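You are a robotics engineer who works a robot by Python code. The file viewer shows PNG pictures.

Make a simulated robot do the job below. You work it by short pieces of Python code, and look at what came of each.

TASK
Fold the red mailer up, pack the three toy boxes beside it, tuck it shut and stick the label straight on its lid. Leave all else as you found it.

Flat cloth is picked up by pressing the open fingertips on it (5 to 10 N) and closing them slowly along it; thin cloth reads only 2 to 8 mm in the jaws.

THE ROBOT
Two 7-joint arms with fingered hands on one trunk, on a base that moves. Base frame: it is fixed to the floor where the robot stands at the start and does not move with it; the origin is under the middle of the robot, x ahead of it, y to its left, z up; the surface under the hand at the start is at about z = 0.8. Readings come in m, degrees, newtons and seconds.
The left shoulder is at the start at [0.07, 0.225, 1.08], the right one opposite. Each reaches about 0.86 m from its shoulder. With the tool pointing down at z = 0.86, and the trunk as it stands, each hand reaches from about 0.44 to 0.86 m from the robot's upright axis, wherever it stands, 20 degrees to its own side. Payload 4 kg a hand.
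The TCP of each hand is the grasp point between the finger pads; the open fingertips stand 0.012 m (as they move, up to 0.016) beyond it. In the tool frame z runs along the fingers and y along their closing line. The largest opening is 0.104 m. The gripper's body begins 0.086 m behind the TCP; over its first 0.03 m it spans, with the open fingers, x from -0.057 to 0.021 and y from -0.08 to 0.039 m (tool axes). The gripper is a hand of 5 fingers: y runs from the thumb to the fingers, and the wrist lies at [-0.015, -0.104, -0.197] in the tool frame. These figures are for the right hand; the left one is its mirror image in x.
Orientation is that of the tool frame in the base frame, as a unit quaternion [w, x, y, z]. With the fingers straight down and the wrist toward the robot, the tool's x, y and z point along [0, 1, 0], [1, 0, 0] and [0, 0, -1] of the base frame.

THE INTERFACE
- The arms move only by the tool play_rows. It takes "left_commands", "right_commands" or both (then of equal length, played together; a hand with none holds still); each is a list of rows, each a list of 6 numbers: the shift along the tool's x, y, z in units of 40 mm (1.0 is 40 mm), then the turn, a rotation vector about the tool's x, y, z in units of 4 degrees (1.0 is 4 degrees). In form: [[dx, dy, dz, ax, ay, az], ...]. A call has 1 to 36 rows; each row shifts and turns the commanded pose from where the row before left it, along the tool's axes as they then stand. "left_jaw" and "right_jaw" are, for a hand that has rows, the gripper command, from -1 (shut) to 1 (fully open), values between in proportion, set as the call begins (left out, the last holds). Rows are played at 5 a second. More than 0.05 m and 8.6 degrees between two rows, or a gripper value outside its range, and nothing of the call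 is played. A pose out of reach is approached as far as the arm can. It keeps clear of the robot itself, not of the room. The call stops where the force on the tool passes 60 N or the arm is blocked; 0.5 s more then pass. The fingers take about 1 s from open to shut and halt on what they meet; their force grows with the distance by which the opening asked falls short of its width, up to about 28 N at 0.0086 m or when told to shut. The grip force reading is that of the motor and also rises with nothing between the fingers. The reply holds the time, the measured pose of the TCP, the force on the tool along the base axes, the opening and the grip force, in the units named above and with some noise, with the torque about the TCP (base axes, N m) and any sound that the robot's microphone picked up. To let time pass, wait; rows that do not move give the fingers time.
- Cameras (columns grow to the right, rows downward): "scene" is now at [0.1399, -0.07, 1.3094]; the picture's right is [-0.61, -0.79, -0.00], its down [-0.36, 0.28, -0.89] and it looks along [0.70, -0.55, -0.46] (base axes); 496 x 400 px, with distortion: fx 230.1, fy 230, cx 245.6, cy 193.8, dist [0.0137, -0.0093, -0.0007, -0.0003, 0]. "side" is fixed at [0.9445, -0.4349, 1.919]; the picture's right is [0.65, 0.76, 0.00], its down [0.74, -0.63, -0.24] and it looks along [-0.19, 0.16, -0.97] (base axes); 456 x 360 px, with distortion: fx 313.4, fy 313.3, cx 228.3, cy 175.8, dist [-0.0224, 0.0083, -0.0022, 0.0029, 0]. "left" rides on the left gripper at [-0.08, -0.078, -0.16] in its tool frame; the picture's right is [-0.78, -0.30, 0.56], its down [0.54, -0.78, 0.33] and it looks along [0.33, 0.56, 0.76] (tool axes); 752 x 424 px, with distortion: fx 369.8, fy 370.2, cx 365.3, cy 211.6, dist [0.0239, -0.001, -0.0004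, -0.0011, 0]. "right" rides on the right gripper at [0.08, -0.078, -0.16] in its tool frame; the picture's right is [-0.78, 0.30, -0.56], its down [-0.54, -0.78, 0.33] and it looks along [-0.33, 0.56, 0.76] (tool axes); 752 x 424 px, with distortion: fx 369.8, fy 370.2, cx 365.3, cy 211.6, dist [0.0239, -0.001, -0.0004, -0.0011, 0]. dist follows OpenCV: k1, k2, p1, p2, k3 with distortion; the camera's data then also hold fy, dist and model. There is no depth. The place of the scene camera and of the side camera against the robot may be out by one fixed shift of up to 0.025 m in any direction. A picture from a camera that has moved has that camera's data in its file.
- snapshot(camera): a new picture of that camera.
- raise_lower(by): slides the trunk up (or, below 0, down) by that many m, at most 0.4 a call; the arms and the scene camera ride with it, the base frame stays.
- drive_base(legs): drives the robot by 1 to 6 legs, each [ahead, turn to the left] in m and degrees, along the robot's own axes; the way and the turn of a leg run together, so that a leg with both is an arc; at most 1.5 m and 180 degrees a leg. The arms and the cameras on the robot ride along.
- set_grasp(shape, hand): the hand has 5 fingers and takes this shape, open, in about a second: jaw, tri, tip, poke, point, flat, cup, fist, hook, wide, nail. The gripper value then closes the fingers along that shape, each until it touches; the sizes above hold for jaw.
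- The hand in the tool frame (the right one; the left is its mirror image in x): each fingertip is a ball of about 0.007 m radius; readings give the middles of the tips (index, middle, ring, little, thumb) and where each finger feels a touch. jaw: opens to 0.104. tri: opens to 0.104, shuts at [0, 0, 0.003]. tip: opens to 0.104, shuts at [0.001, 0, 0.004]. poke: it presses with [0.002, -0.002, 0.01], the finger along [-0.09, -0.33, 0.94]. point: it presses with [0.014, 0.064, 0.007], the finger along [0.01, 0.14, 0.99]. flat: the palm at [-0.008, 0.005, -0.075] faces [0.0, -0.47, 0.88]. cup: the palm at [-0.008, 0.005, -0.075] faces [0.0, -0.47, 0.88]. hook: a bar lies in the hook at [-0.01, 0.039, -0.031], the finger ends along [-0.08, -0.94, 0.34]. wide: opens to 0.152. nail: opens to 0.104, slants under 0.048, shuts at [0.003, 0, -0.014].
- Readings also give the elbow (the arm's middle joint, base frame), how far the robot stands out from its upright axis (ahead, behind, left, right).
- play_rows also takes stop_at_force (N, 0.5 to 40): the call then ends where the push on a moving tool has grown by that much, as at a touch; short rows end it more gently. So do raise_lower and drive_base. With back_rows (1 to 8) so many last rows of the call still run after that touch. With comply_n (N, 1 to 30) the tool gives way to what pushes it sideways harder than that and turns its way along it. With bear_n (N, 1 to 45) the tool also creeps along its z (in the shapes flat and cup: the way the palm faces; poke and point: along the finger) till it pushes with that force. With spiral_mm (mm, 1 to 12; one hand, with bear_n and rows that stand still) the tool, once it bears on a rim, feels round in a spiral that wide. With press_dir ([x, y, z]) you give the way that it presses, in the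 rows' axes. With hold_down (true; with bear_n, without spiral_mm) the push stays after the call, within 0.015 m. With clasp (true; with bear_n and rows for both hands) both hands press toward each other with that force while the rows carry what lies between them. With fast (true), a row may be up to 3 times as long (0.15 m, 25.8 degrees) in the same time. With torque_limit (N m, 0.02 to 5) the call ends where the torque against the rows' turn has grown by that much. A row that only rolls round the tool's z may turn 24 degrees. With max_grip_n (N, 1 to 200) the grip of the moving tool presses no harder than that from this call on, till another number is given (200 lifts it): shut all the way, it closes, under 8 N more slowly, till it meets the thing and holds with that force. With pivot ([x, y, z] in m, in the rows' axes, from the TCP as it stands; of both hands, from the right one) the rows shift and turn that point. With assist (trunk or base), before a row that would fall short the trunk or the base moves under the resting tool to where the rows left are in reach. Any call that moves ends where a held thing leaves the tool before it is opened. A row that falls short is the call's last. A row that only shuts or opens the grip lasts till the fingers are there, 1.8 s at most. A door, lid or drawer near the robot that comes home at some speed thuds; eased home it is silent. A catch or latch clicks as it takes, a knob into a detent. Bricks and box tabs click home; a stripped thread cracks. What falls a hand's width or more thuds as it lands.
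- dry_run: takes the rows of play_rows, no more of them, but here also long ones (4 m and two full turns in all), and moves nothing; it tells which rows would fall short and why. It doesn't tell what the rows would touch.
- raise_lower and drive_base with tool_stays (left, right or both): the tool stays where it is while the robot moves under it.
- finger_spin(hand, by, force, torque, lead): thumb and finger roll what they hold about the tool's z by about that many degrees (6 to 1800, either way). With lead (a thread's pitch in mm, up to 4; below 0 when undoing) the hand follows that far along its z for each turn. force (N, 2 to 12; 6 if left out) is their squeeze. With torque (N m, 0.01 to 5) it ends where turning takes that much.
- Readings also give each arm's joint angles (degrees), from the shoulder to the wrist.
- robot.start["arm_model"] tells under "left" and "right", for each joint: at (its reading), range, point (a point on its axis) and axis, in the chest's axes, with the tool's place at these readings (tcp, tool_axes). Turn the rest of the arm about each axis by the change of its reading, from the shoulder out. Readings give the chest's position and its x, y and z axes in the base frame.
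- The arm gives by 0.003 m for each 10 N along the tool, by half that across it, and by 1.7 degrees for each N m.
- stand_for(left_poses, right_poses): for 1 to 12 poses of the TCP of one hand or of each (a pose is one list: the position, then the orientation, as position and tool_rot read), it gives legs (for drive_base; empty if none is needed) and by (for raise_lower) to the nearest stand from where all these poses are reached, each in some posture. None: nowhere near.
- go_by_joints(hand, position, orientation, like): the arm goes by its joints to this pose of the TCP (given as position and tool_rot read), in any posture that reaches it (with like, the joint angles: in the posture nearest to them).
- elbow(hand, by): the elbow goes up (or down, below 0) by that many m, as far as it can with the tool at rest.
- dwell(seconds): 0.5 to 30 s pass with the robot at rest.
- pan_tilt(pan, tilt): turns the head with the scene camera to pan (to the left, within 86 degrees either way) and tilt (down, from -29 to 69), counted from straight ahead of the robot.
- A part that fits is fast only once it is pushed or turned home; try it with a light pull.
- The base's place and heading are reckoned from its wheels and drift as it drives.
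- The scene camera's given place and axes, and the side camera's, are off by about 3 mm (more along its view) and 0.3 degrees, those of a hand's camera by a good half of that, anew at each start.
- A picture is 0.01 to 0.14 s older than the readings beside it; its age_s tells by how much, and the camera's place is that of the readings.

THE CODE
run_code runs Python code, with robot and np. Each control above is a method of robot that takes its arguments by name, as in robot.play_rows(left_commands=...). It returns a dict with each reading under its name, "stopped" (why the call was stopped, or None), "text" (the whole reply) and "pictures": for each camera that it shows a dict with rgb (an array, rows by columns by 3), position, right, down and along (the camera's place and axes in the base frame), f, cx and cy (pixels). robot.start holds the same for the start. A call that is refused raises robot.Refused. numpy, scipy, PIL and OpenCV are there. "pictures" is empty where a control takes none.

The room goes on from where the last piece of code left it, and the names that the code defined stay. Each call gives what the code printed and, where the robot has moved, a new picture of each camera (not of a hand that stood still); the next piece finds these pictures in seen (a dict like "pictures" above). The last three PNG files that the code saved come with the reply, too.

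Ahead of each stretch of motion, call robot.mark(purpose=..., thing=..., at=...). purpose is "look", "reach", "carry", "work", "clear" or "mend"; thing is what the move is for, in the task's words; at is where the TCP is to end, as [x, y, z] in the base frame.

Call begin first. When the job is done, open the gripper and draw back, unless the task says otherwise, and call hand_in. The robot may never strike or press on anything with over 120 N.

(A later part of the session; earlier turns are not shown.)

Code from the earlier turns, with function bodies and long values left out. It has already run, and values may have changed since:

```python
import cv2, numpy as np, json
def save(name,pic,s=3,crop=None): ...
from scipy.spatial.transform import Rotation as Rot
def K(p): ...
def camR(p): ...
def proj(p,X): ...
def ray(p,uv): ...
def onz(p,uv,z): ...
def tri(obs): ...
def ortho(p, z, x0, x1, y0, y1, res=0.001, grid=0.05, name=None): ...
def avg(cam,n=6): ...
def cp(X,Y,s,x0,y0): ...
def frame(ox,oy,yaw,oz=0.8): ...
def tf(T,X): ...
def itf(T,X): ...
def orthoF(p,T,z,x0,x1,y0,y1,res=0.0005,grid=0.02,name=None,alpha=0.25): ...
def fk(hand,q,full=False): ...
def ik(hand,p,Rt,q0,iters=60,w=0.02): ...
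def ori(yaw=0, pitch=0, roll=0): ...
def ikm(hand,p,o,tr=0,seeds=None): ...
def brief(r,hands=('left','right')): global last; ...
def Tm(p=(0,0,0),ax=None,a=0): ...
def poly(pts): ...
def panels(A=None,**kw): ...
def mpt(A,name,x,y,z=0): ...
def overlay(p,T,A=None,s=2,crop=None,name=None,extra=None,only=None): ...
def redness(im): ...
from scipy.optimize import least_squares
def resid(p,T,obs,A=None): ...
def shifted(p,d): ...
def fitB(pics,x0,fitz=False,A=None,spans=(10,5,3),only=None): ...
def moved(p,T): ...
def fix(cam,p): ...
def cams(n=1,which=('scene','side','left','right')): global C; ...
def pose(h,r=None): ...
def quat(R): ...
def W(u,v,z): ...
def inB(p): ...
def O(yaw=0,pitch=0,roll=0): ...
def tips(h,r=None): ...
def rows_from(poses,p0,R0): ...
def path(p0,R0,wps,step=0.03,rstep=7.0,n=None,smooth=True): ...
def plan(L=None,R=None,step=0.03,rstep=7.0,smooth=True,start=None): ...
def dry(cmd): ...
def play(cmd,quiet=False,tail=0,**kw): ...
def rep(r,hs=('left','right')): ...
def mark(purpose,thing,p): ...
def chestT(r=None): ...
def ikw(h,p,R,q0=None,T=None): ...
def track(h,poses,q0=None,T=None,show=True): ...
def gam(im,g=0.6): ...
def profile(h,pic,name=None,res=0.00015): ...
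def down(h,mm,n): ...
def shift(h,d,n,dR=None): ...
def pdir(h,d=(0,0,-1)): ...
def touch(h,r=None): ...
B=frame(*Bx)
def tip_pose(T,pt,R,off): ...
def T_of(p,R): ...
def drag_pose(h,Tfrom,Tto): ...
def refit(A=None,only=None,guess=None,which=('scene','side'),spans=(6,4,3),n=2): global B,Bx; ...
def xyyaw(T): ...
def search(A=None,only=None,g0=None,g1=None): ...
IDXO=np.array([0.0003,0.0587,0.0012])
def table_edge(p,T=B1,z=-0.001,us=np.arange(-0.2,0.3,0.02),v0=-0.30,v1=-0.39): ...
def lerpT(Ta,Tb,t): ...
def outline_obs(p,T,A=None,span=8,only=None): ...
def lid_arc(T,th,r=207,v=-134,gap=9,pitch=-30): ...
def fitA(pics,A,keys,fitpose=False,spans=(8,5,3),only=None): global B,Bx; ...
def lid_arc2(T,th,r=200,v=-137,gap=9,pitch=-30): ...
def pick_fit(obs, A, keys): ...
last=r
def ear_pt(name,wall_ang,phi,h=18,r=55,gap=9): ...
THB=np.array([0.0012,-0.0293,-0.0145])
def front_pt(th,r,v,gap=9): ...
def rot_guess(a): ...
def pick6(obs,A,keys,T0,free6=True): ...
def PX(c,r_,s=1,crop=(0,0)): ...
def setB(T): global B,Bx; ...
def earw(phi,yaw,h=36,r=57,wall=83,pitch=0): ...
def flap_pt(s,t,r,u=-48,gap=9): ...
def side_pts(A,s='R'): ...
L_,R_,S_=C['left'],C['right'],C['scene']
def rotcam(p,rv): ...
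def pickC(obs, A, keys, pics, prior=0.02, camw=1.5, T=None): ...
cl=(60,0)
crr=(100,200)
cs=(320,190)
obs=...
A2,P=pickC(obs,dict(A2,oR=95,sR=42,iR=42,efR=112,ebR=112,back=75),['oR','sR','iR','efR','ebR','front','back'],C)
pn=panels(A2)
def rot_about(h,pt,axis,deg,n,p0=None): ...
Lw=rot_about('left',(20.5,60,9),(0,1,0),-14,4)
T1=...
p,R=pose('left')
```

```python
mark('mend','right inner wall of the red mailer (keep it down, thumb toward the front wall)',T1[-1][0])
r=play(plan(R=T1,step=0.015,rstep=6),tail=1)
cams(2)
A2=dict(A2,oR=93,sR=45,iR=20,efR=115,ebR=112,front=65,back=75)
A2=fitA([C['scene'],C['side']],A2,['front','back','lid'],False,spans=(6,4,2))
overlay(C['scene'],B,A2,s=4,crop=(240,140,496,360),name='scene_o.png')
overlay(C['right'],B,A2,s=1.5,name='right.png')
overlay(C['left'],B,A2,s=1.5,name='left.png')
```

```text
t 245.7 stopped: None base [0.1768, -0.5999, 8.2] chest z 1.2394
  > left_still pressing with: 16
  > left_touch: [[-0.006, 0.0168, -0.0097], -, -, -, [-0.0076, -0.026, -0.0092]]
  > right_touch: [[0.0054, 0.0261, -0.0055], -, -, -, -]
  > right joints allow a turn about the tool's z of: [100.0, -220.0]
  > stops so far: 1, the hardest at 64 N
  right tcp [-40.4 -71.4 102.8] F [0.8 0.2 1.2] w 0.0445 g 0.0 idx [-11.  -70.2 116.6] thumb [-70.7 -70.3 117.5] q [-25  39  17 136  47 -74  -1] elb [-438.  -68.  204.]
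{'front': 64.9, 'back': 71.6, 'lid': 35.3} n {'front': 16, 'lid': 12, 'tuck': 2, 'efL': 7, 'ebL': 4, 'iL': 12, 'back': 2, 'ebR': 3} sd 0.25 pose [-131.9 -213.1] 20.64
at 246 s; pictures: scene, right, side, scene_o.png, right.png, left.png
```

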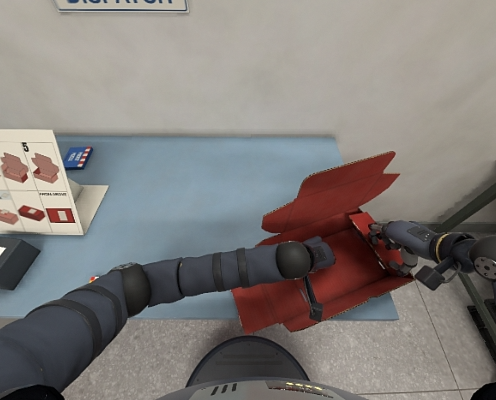

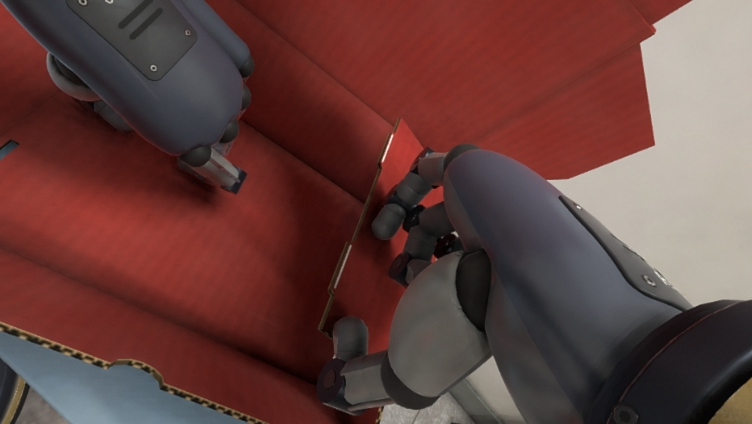

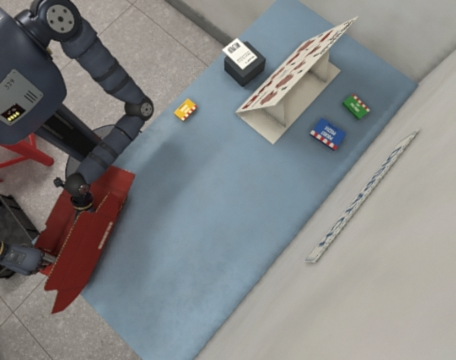

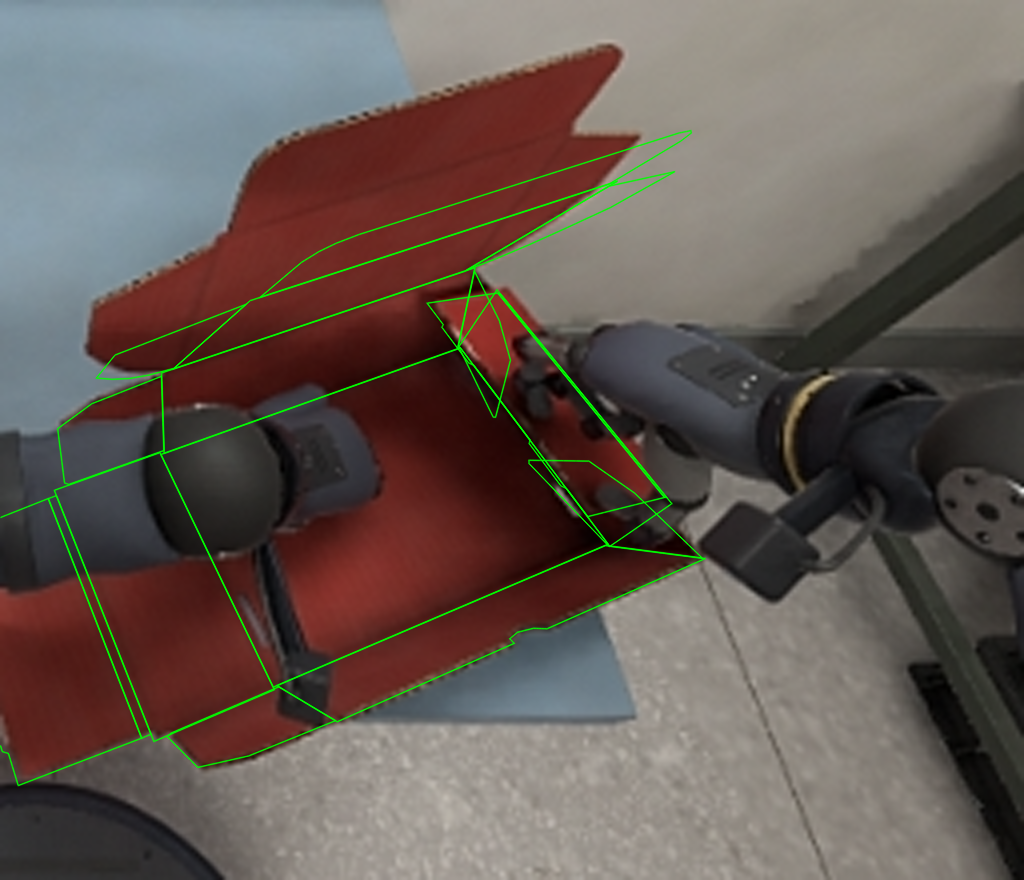

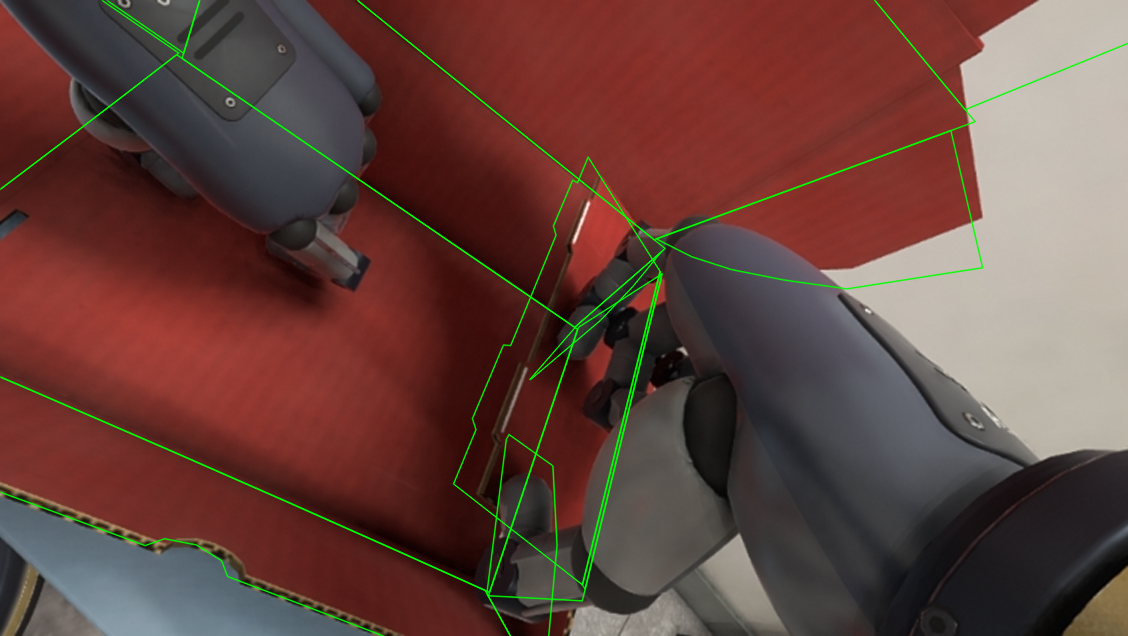

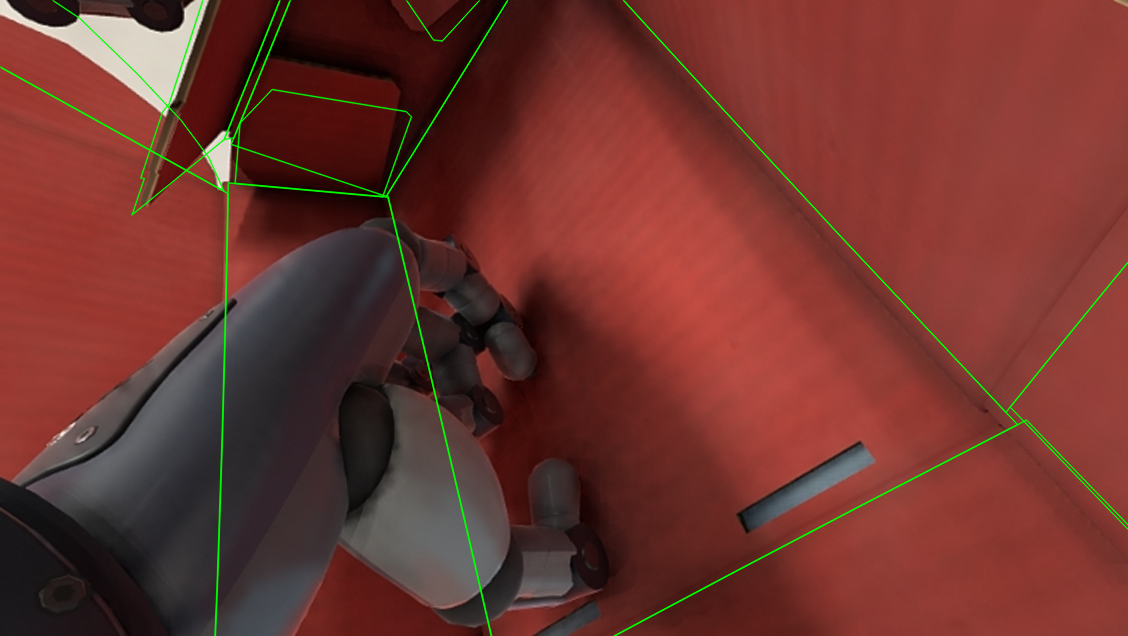

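```python
A2=fitA([C['scene'],C['side']],dict(A2,back=72,lid=26),['back','lid'],False,spans=(4,3,2))
IDXL=np.array([-.002,.011,-.014])
S1=[tip_pose(B,pt,ori(y_,p),IDXO) for pt,y_,p in (((-6,-68,109),2,0),((-12,-67,109),6,10),((-15,-66,109),8,22))]
S2=[(W(12,85,40),O(-92,5,-6)),(W(25,190,85),O(-100,15)),(W(70,245,95),O(-110,30)),(W(145,215,85),O(-122,40)),(W(148,100,68),O(-125,45)),tip_pose(B,(124,-5,56),ori(-125,45),IDXL)]
track('right',S1); q=track('left',S2)
for p,R in S2: print('cam',inB(p+R@np.array([-.08,-.078,-.16])),'wrist',inB(p+R@np.array([.015,-.104,-.197])))
print(inB(S1[-1][0]+S1[-1][1]@np.array([0,-.06,.002])))
r=robot.dry_run(**plan(L=S2,step=0.035,rstep=7)); print(r['text'][:300])
```

```text
{'back': 70.7, 'lid': 27.9} n {'front': 16, 'efL': 7, 'ebL': 4, 'iL': 12, 'back': 2, 'ebR': 3} sd 0.19 pose [-131.9 -213.1] 20.64
[-65. -70. 110.] [-31  40  23 139  51 -73  -4] 0.0 0.0 elb [-464.  -61.  215.]
[-70. -73. 100.] [-35  26  31 136  60 -66 -27] 0.0 0.0 elb [-480.   10.  189.]
[-69. -74.  88.] [-35  14  36 131  74 -62 -50] 0.0 0.0 elb [-476.   76.  170.]
[12. 85. 40.] [ 37  13 -73 104  41 -58   7] 0.0 0.0 elb [ 78. 512. 182.]
[ 25. 190.  85.] [ 34  37 -69 125  50 -47  -6] 0.0 0.0 elb [ 82. 645. 214.]
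[ 70. 245.  95.] [ 29  50 -60 116 105 -37 -64] 0.0 0.0 elb [ 63. 714. 247.]
[145. 215.  85.] [ 28  29 -41  84 116 -71 -86] 0.0 0.0 elb [ 63. 616. 185.]
[148. 100.  68.] [ 35   8 -39  59 110 -76 -93] 0.0 0.0 elb [ 70. 488. 179.]
[124.  -8.  38.] [  45  -12  -38   26  107  -74 -108] 0.0 0.0 elb [ 65. 370. 224.]
cam [-48.4 178.8 200.1] wrist [ 50.7 204.5 224.6]
cam [-33.5 318.9 219.4] wrist [ 66.1 336.5 248.4]
cam [ 45.3 411.  194.6] wrist [148.6 417.1 213.6]
cam [163.3 395.3 157.4] wrist [267.  382.  169.1]
cam [179.  283.7 126. ] wrist [282.4 265.7 133.8]
cam [155.4 175.9  96.3] wrist [258.8 157.9 104.1]
[-123.6  -81.6   63.8]
every row is in reach
left fingertips at the last pose, as now bent (base frame): [[0.692, -0.717, 0.857], [0.707, -0.678, 0.863], [0.724, -0.672, 0.866], [0.737, -0.668, 0.871], [0.696, -0.685, 0.826]]
at 246 s; pictures: scene, side
```

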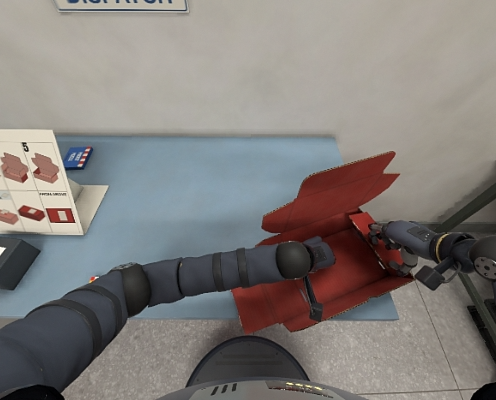

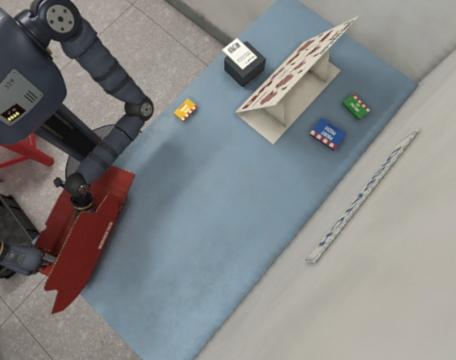

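```python
S1=[tip_pose(B,pt,ori(y_,p),IDXO) for pt,y_,p in (((-4,-67,112),2,0),((-11,-66,110),6,10),((-14,-65,109),8,22))]
mark('reach','front wall of the red mailer (thumb), index on the right inner wall',S1[-1][0])
r=play(plan(R=S1,step=0.012,rstep=4),right_jaw=1.0,tail=1)
cams(1)
overlay(C['scene'],B,A2,s=4,crop=(240,140,496,360),name='scene_o.png')
overlay(C['left'],B,A2,s=1.5,name='left.png')
```

```text
t 247.9 stopped: None base [0.1768, -0.5999, 8.3] chest z 1.2394
  > left_still pressing with: 16
  > left_touch: [[-0.0066, 0.0172, -0.0089], -, -, -, [-0.0066, -0.0256, -0.0086]]
  > right_touch: [[0.0008, 0.0483, 0.0094], -, -, -, -]
  > right joints allow a turn about the tool's z of: [50.0, -210.0]
  > stops so far: 1, the hardest at 64 N
  right tcp [-66.6 -69.8  87.6] F [2.  0.3 4. ] w 0.0962 g 0.0 idx [-19.9 -63.  103.2] thumb [-121.4  -77.2   63. ] q [-46  28  30 131  77 -44 -44] elb [-522.   11.  226.]
at 250 s; pictures: scene, right, side, scene_o.png, left.png
```

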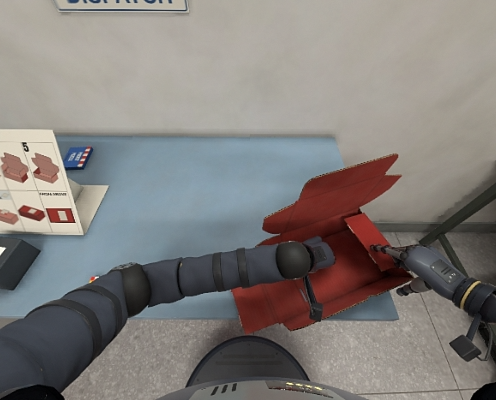

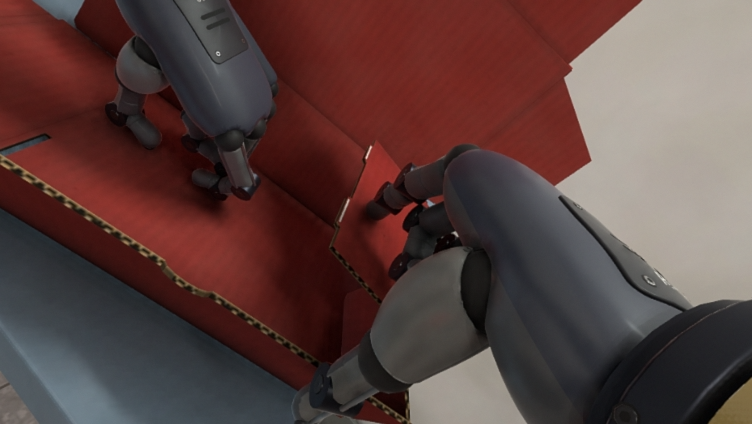

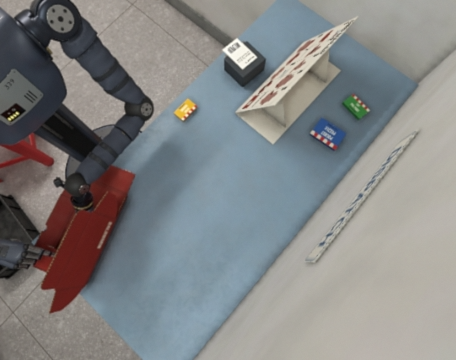

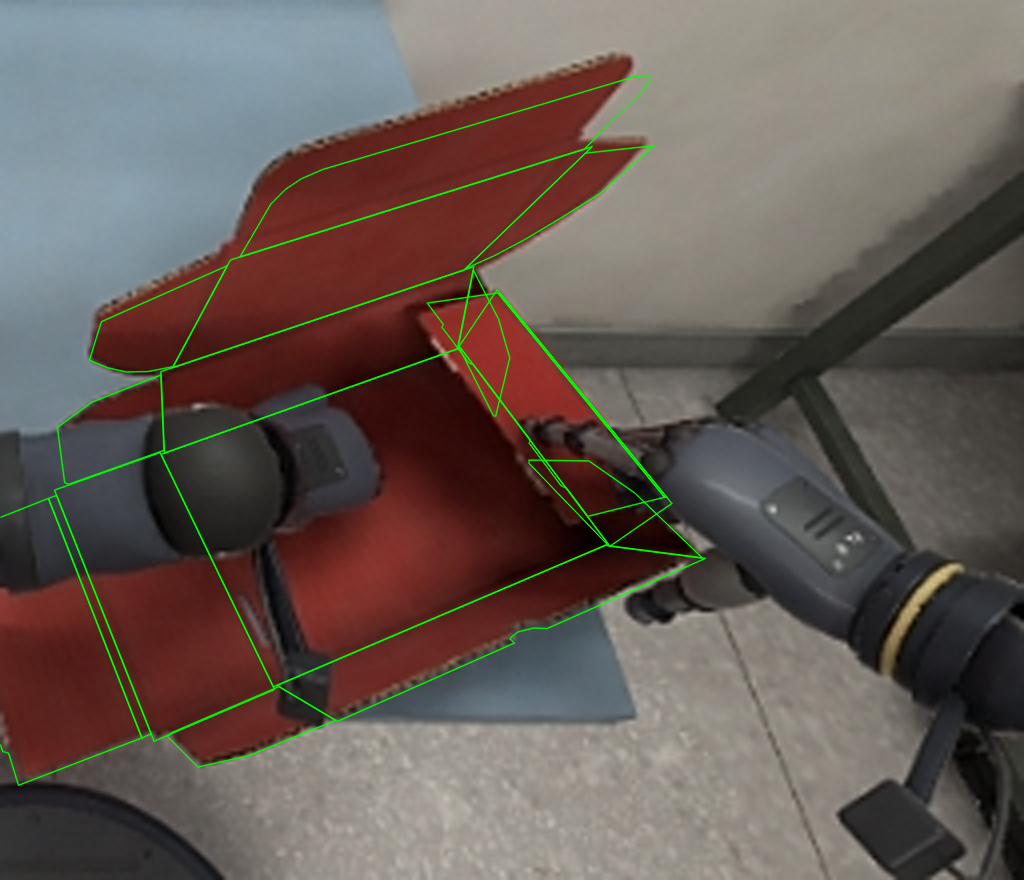

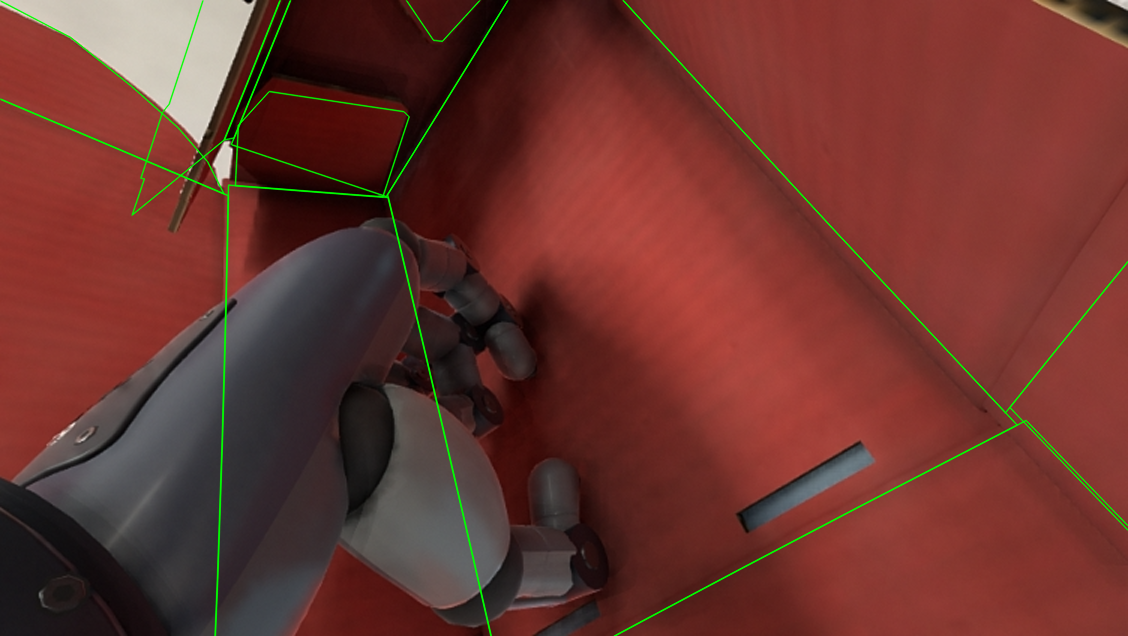

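```python
S2=[(W(20,66,20),O(-92,2,-11)),(W(15,110,55),O(-93,7,-5)),(W(25,195,88),O(-100,16)),(W(72,245,95),O(-110,30)),(W(145,212,85),O(-119,39)),(W(150,100,66),O(-121,43)),tip_pose(B,(132,-2,57),ori(-121,43),IDXL)]
mark('reach','back wall of the red mailer (from behind)',S2[-1][0])
cmd=plan(L=S2,step=0.035,rstep=7)
r=play({'left_commands':cmd['left_commands'][:2]}); r=play({'left_commands':cmd['left_commands'][2:]},left_jaw=-0.85)
rep(last)
cams(2)
A2=fitA([C['scene'],C['side']],dict(A2,back=72,lid=24),['front'],True,spans=(4,3,2))
overlay(C['scene'],B,A2,s=4,crop=(220,140,476,360),name='scene_o.png')
overlay(C['left'],B,A2,s=1.5,name='left.png')
overlay(C['side'],B,A2,s=5,crop=(0,150,170,350),name='side_o.png')
```

```text
t 252.4 stopped: None base [0.1768, -0.5999, 8.2] chest z 1.2404
  > right_touch: [[0.0014, 0.047, 0.0086], -, -, -, -]
  > left joints allow a turn about the tool's z of: [100.0, -60.0]
  > stops so far: 1, the hardest at 64 N
  left tcp [25.1 62.6 -4.4] F [-0.5  0.5  0.3] w 0.032 g 0.1 idx [22.8 40.5 10. ] thumb [23.8 86.1  9.9] q [ 36   7 -76  94  33 -59   6] elb [ 67. 475. 173.]
t 256.8 stopped: None base [0.1768, -0.5999, 8.2] chest z 1.2401
  > right_touch: [[0.0012, 0.0477, 0.009], -, -, -, -]
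  > left joints allow a turn about the tool's z of: [10.0, -80.0]
  > stops so far: 1, the hardest at 64 N
  left tcp [136.5  -1.6  32.7] F [-0.7  0.2  0.5] w 0.0077 g 0.0 idx [135.2   0.9  50.6] thumb [143.8  16.3  35.9] q [  47   -3  -61   37  128  -62 -105] elb [ 90. 409. 223.]
t 256.8 stopped: None base [0.1768, -0.5999, 8.2] chest z 1.2401
  > right_touch: [[0.0012, 0.0477, 0.009], -, -, -, -]
  > left joints allow a turn about the tool's z of: [10.0, -80.0]
  > stops so far: 1, the hardest at 64 N
  left tcp [136.5  -1.6  32.7] F [-0.7  0.2  0.5] w 0.0077 g 0.0 idx [135.2   0.9  50.6] thumb [143.8  16.3  35.9] q [  47   -3  -61   37  128  -62 -105] elb [ 90. 409. 223.]
  right tcp [-67.5 -70.7  86.1] F [0.1 0.  3.7] w 0.0925 g 0.0 idx [-20.8 -64.  100.2] thumb [-122.3  -78.    61.4] q [-46  28  30 131  78 -44 -45] elb [-522.   12.  229.]
{'front': 67.2} n {'tuck': 1, 'efL': 20, 'ebL': 8, 'oL': 1, 'iL': 31, 'oR': 15, 'sR': 24, 'iR': 10, 'front': 13, 'back': 2, 'ebR': 1} sd 0.28 pose [-131.3 -213.9] 20.62
at 262 s; pictures: scene, right, left, side, scene_o.png, left.png, side_o.png
```

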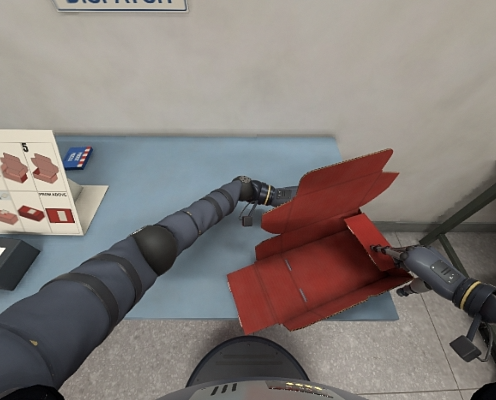

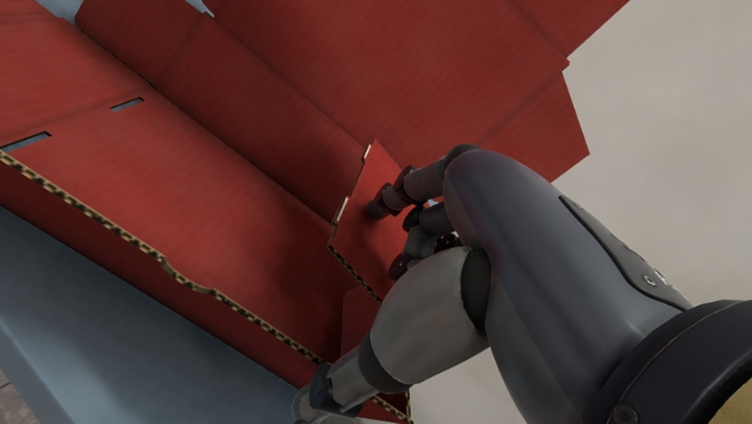

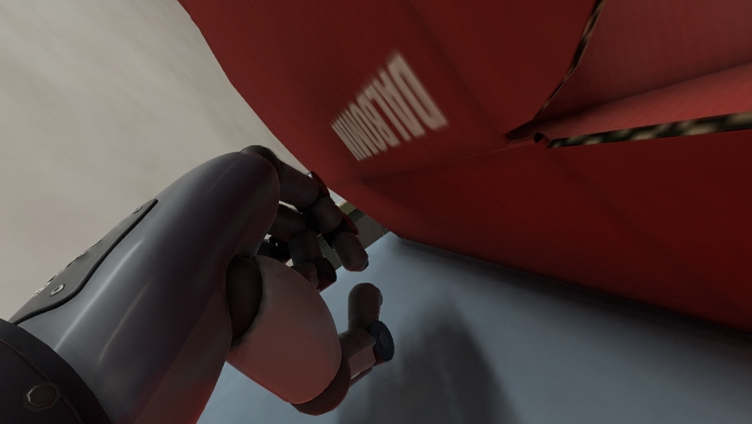

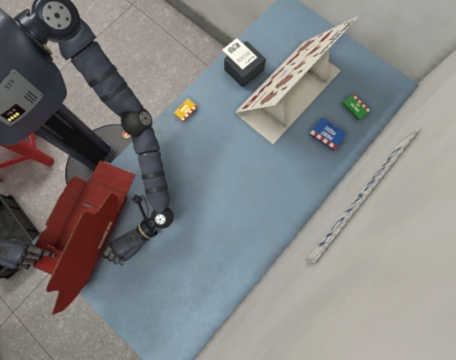

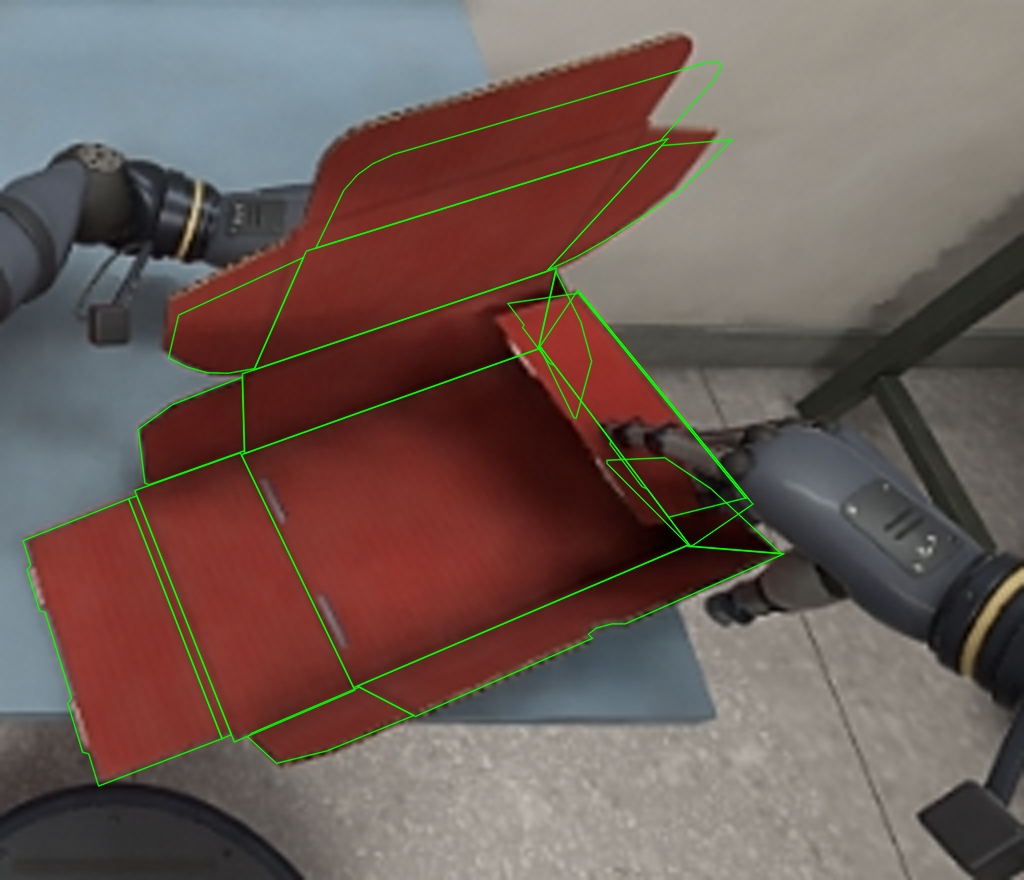

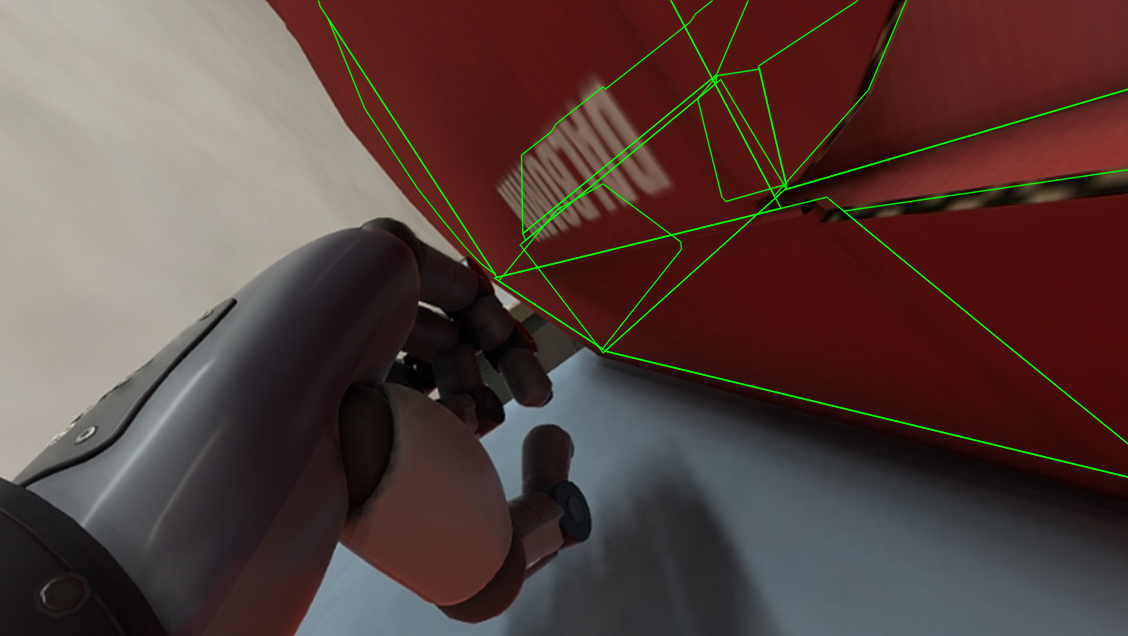

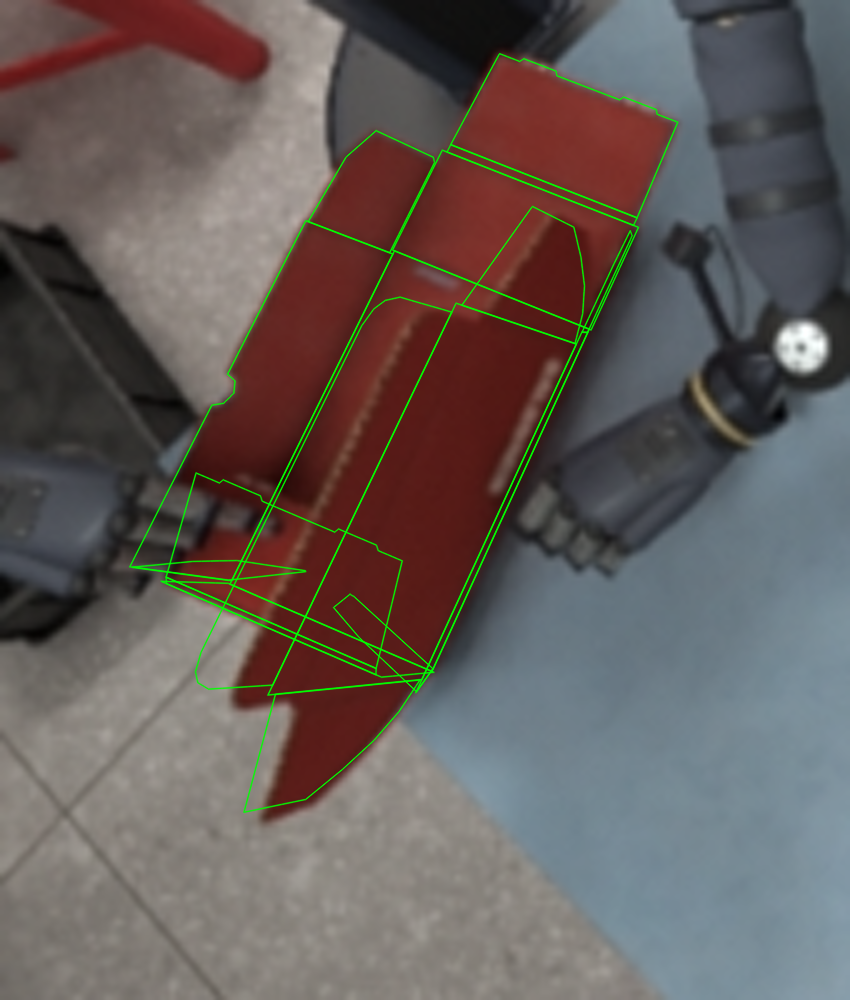

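```python
pl,Rl=pose('left'); pr,Rr=pose('right'); U=B[:3,:3]
Lw=[(pl+U@np.array(d)/1000,Rl) for d in((-18,0,5),(-41,0,6))]
Rw=[(pr+U@np.array(d)/1000,Rr) for d in((5,0,3),(30,0,4))]
mark('work','front and back walls of the red mailer',Rw[-1][0])
n=10
Lp=[(pl+U@np.array([-41*(i+1)/n,0,min(6,1.5*(i+1))])/1000,Rl) for i in range(n)]
Rp=[(pr+U@np.array([np.interp(i+1,[0,4,n],[0,5,30]),0,min(4,i+1)])/1000,Rr) for i in range(n)]
r=play({'left_commands':rows_from(Lp,pl,Rl),'right_commands':rows_from(Rp,pr,Rr)},tail=1,stop_at_force=10)
cams(1)
A3=fitA([C['scene'],C['side']],dict(A2,front=84,back=86,lid=20,oR=90,sR=55,iR=20,efR=90,ebR=90),['front','back','lid'],True,spans=(6,4,2))
overlay(C['scene'],B,A3,s=4,crop=(220,140,476,360),name='scene_o.png')
overlay(C['right'],B,A3,s=1.5,name='right.png')
overlay(C['left'],B,A3,s=1.5,name='left.png')
```

```text
t 266.2 stopped: None base [0.1768, -0.5999, 8.2] chest z 1.2405
  > right_touch: [-, -, -, -, [-0.0004, -0.0522, 0.0004]]
  > left joints allow a turn about the tool's z of: [40.0, -80.0]
  > right joints allow a turn about the tool's z of: [50.0, -210.0]
  > stops so far: 1, the hardest at 64 N
  left tcp [94.5 -1.9 37.4] F [0.8 0.4 0.2] w 0.0091 g 0.1 idx [93.2  0.6 55.3] thumb [101.8  15.9  40.6] q [ 43   2 -66  53 127 -53 -99] elb [ 86. 439. 204.]
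  right tcp [-37.9 -70.1  89.2] F [-0.8  0.1  0.4] w 0.0991 g 0.0 idx [ 15.9 -62.7 109. ] thumb [-91.1 -77.8  65.1] q [-39  30  25 130  70 -45 -37] elb [-495.   -2.  211.]
{'front': 85.7, 'back': 82.5, 'lid': 24.8} n {'base': 1, 'tuck': 34, 'efL': 8, 'oL': 5, 'iL': 29, 'oR': 8, 'sR': 7, 'iR': 4} sd 0.18 pose [-133.6 -215.6] 22.68
at 266 s; pictures: scene, right, left, side, scene_o.png, right.png, left.png
```

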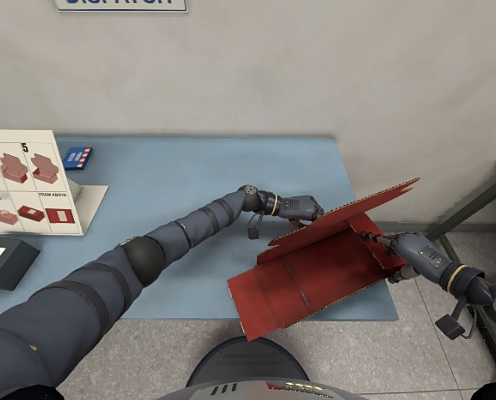

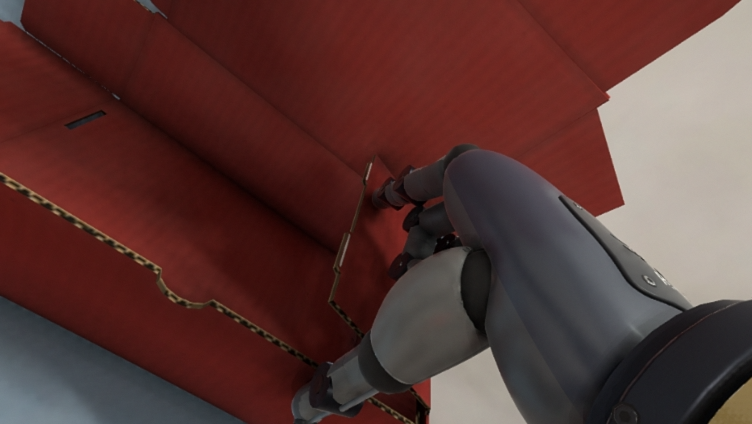

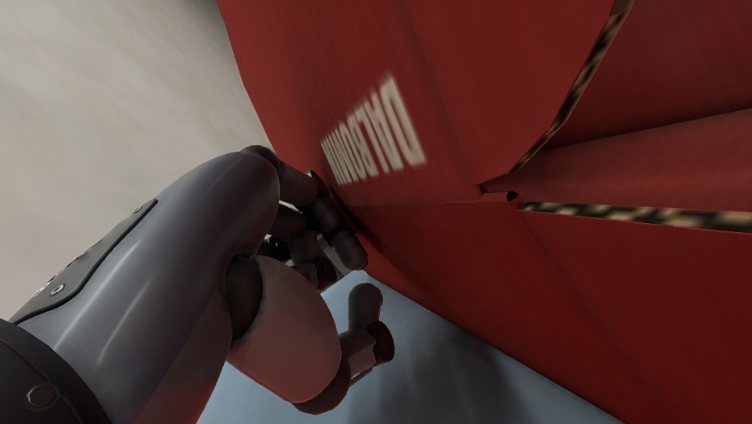

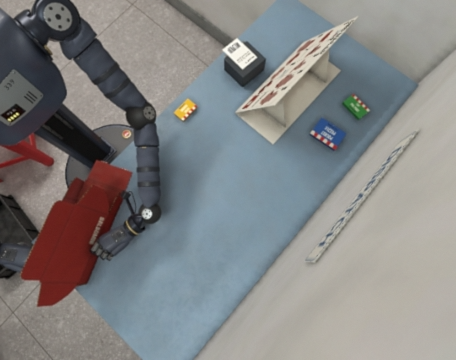

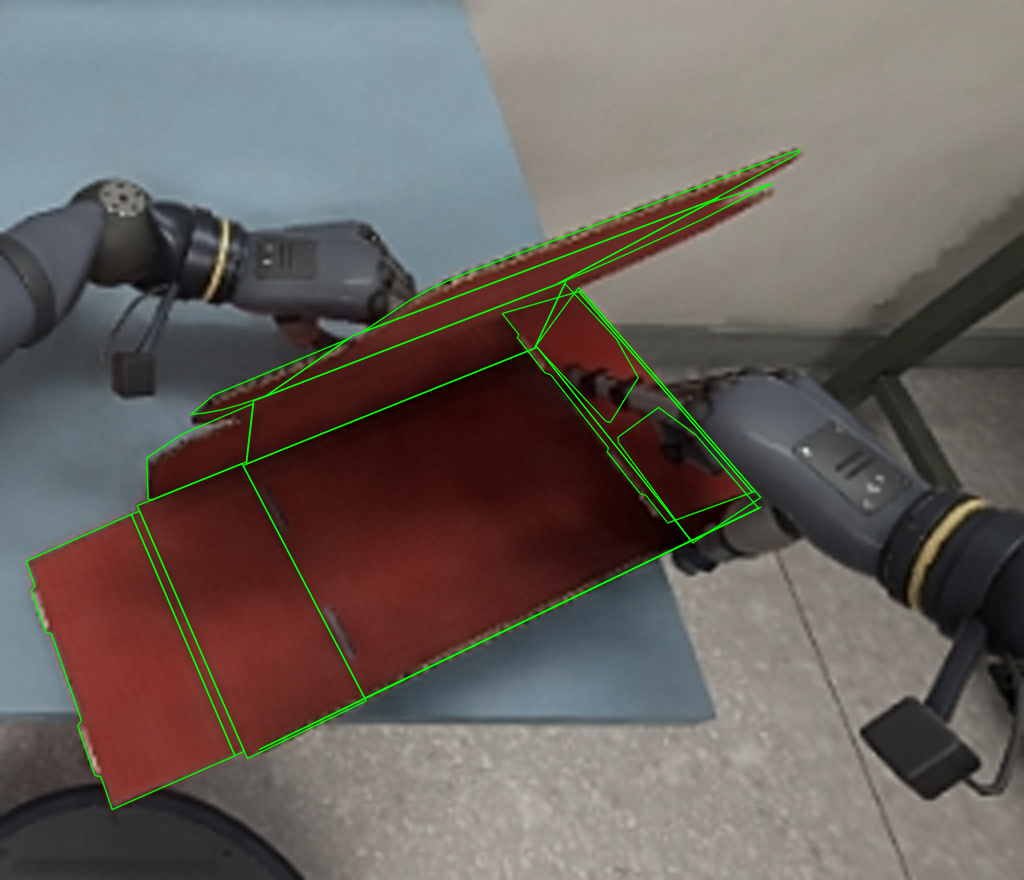

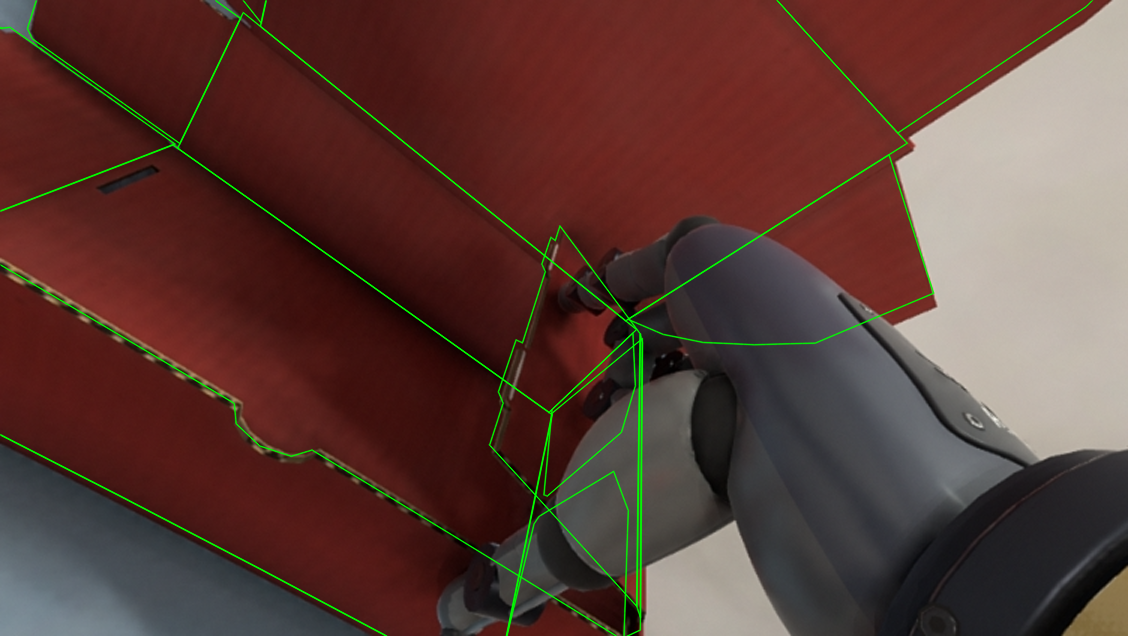

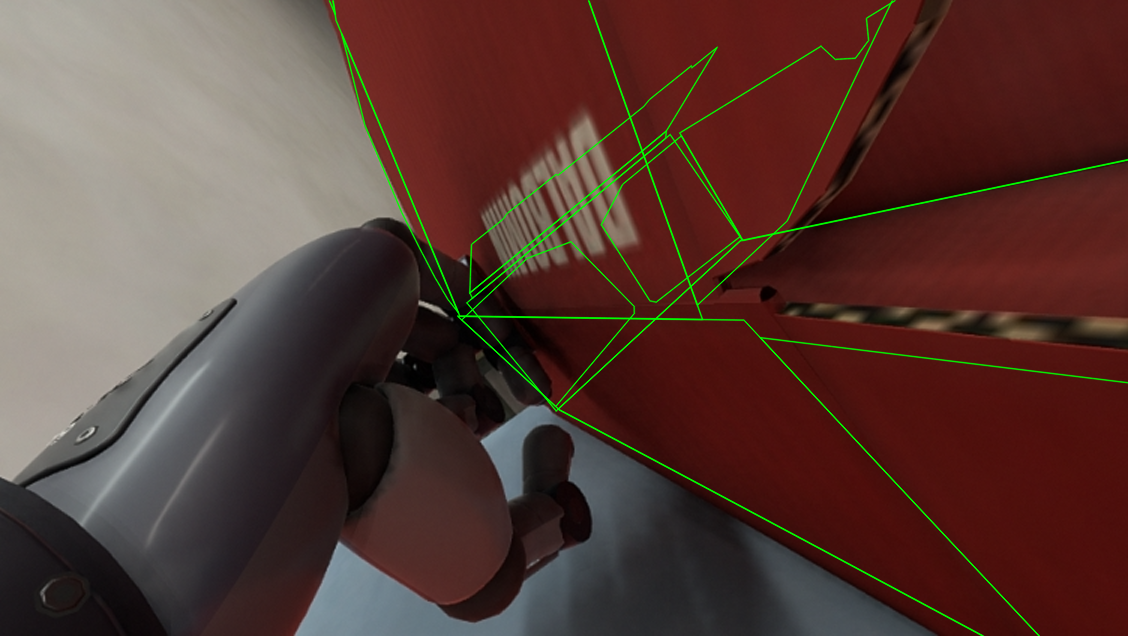

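```python
A2=A3; rep(last)
TH1=np.array([0,-.060,.002])
th=inB(tips('right')[4]); pr,Rr=pose('right')
y0=np.degrees(np.arctan2(*(B[:3,:3].T@Rr)[[1,0],1])); print('yaw',y0)
Rw=[tip_pose(B,th+np.array(d),ori(y_,p),TH1) for d,y_,p in(((-1,-1,-1),y0,14),((-2,-3,-2),y0-0.5,4))]
print([inB(p+R@IDXO) for p,R in Rw])
mark('work','right inner wall of the red mailer',Rw[-1][0])
r=play(plan(R=Rw,step=0.006,rstep=2.5),tail=1,stop_at_force=7)
cams(1)
A3=dict(A2,oR=88,sR=75,iR=40)
overlay(C['scene'],B,A3,s=4,crop=(220,140,476,360),name='scene_o.png')
overlay(C['right'],B,A3,s=1.5,name='right.png')
```

```text
t 266.2 stopped: None base [0.1768, -0.5999, 8.2] chest z 1.2405
  > right_touch: [-, -, -, -, [-0.0004, -0.0522, 0.0004]]
  > left joints allow a turn about the tool's z of: [40.0, -80.0]
  > right joints allow a turn about the tool's z of: [50.0, -210.0]
  > stops so far: 1, the hardest at 64 N
  left tcp [97.2 -4.6 37.4] F [0.8 0.4 0.2] w 0.0091 g 0.1 idx [95.9 -2.1 55.3] thumb [105.1  13.   40.6] q [ 43   2 -66  53 127 -53 -99] elb [104. 436. 204.]
  right tcp [-37.7 -67.9  89.2] F [-0.8  0.1  0.4] w 0.0991 g 0.0 idx [ 16.4 -62.5 109. ] thumb [-91.1 -73.7  65.1] q [-39  30  25 130  70 -45 -37] elb [-492.   16.  211.]
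yaw 5.887585185495176
[array([ 22.2, -62.6,  93.6]), array([ 24.7, -65.3,  72.2])]
t 268.5 stopped: None base [0.1768, -0.5999, 8.2] chest z 1.2405
  > right_touch: [[-0.0019, 0.0581, 0.0069], -, -, -, [0.0, -0.0472, -0.009]]
  > right joints allow a turn about the tool's z of: [90.0, -210.0]
  > stops so far: 1, the hardest at 64 N
  right tcp [-35.1 -69.   69.8] F [-0.9  1.   1.6] w 0.0902 g 0.1 idx [ 22.9 -63.   71.6] thumb [-90.1 -74.2  64. ] q [-28  38  16 131  52 -63 -15] elb [-450.  -35.  203.]
at 271 s; pictures: scene, right, side, scene_o.png, right.png
```

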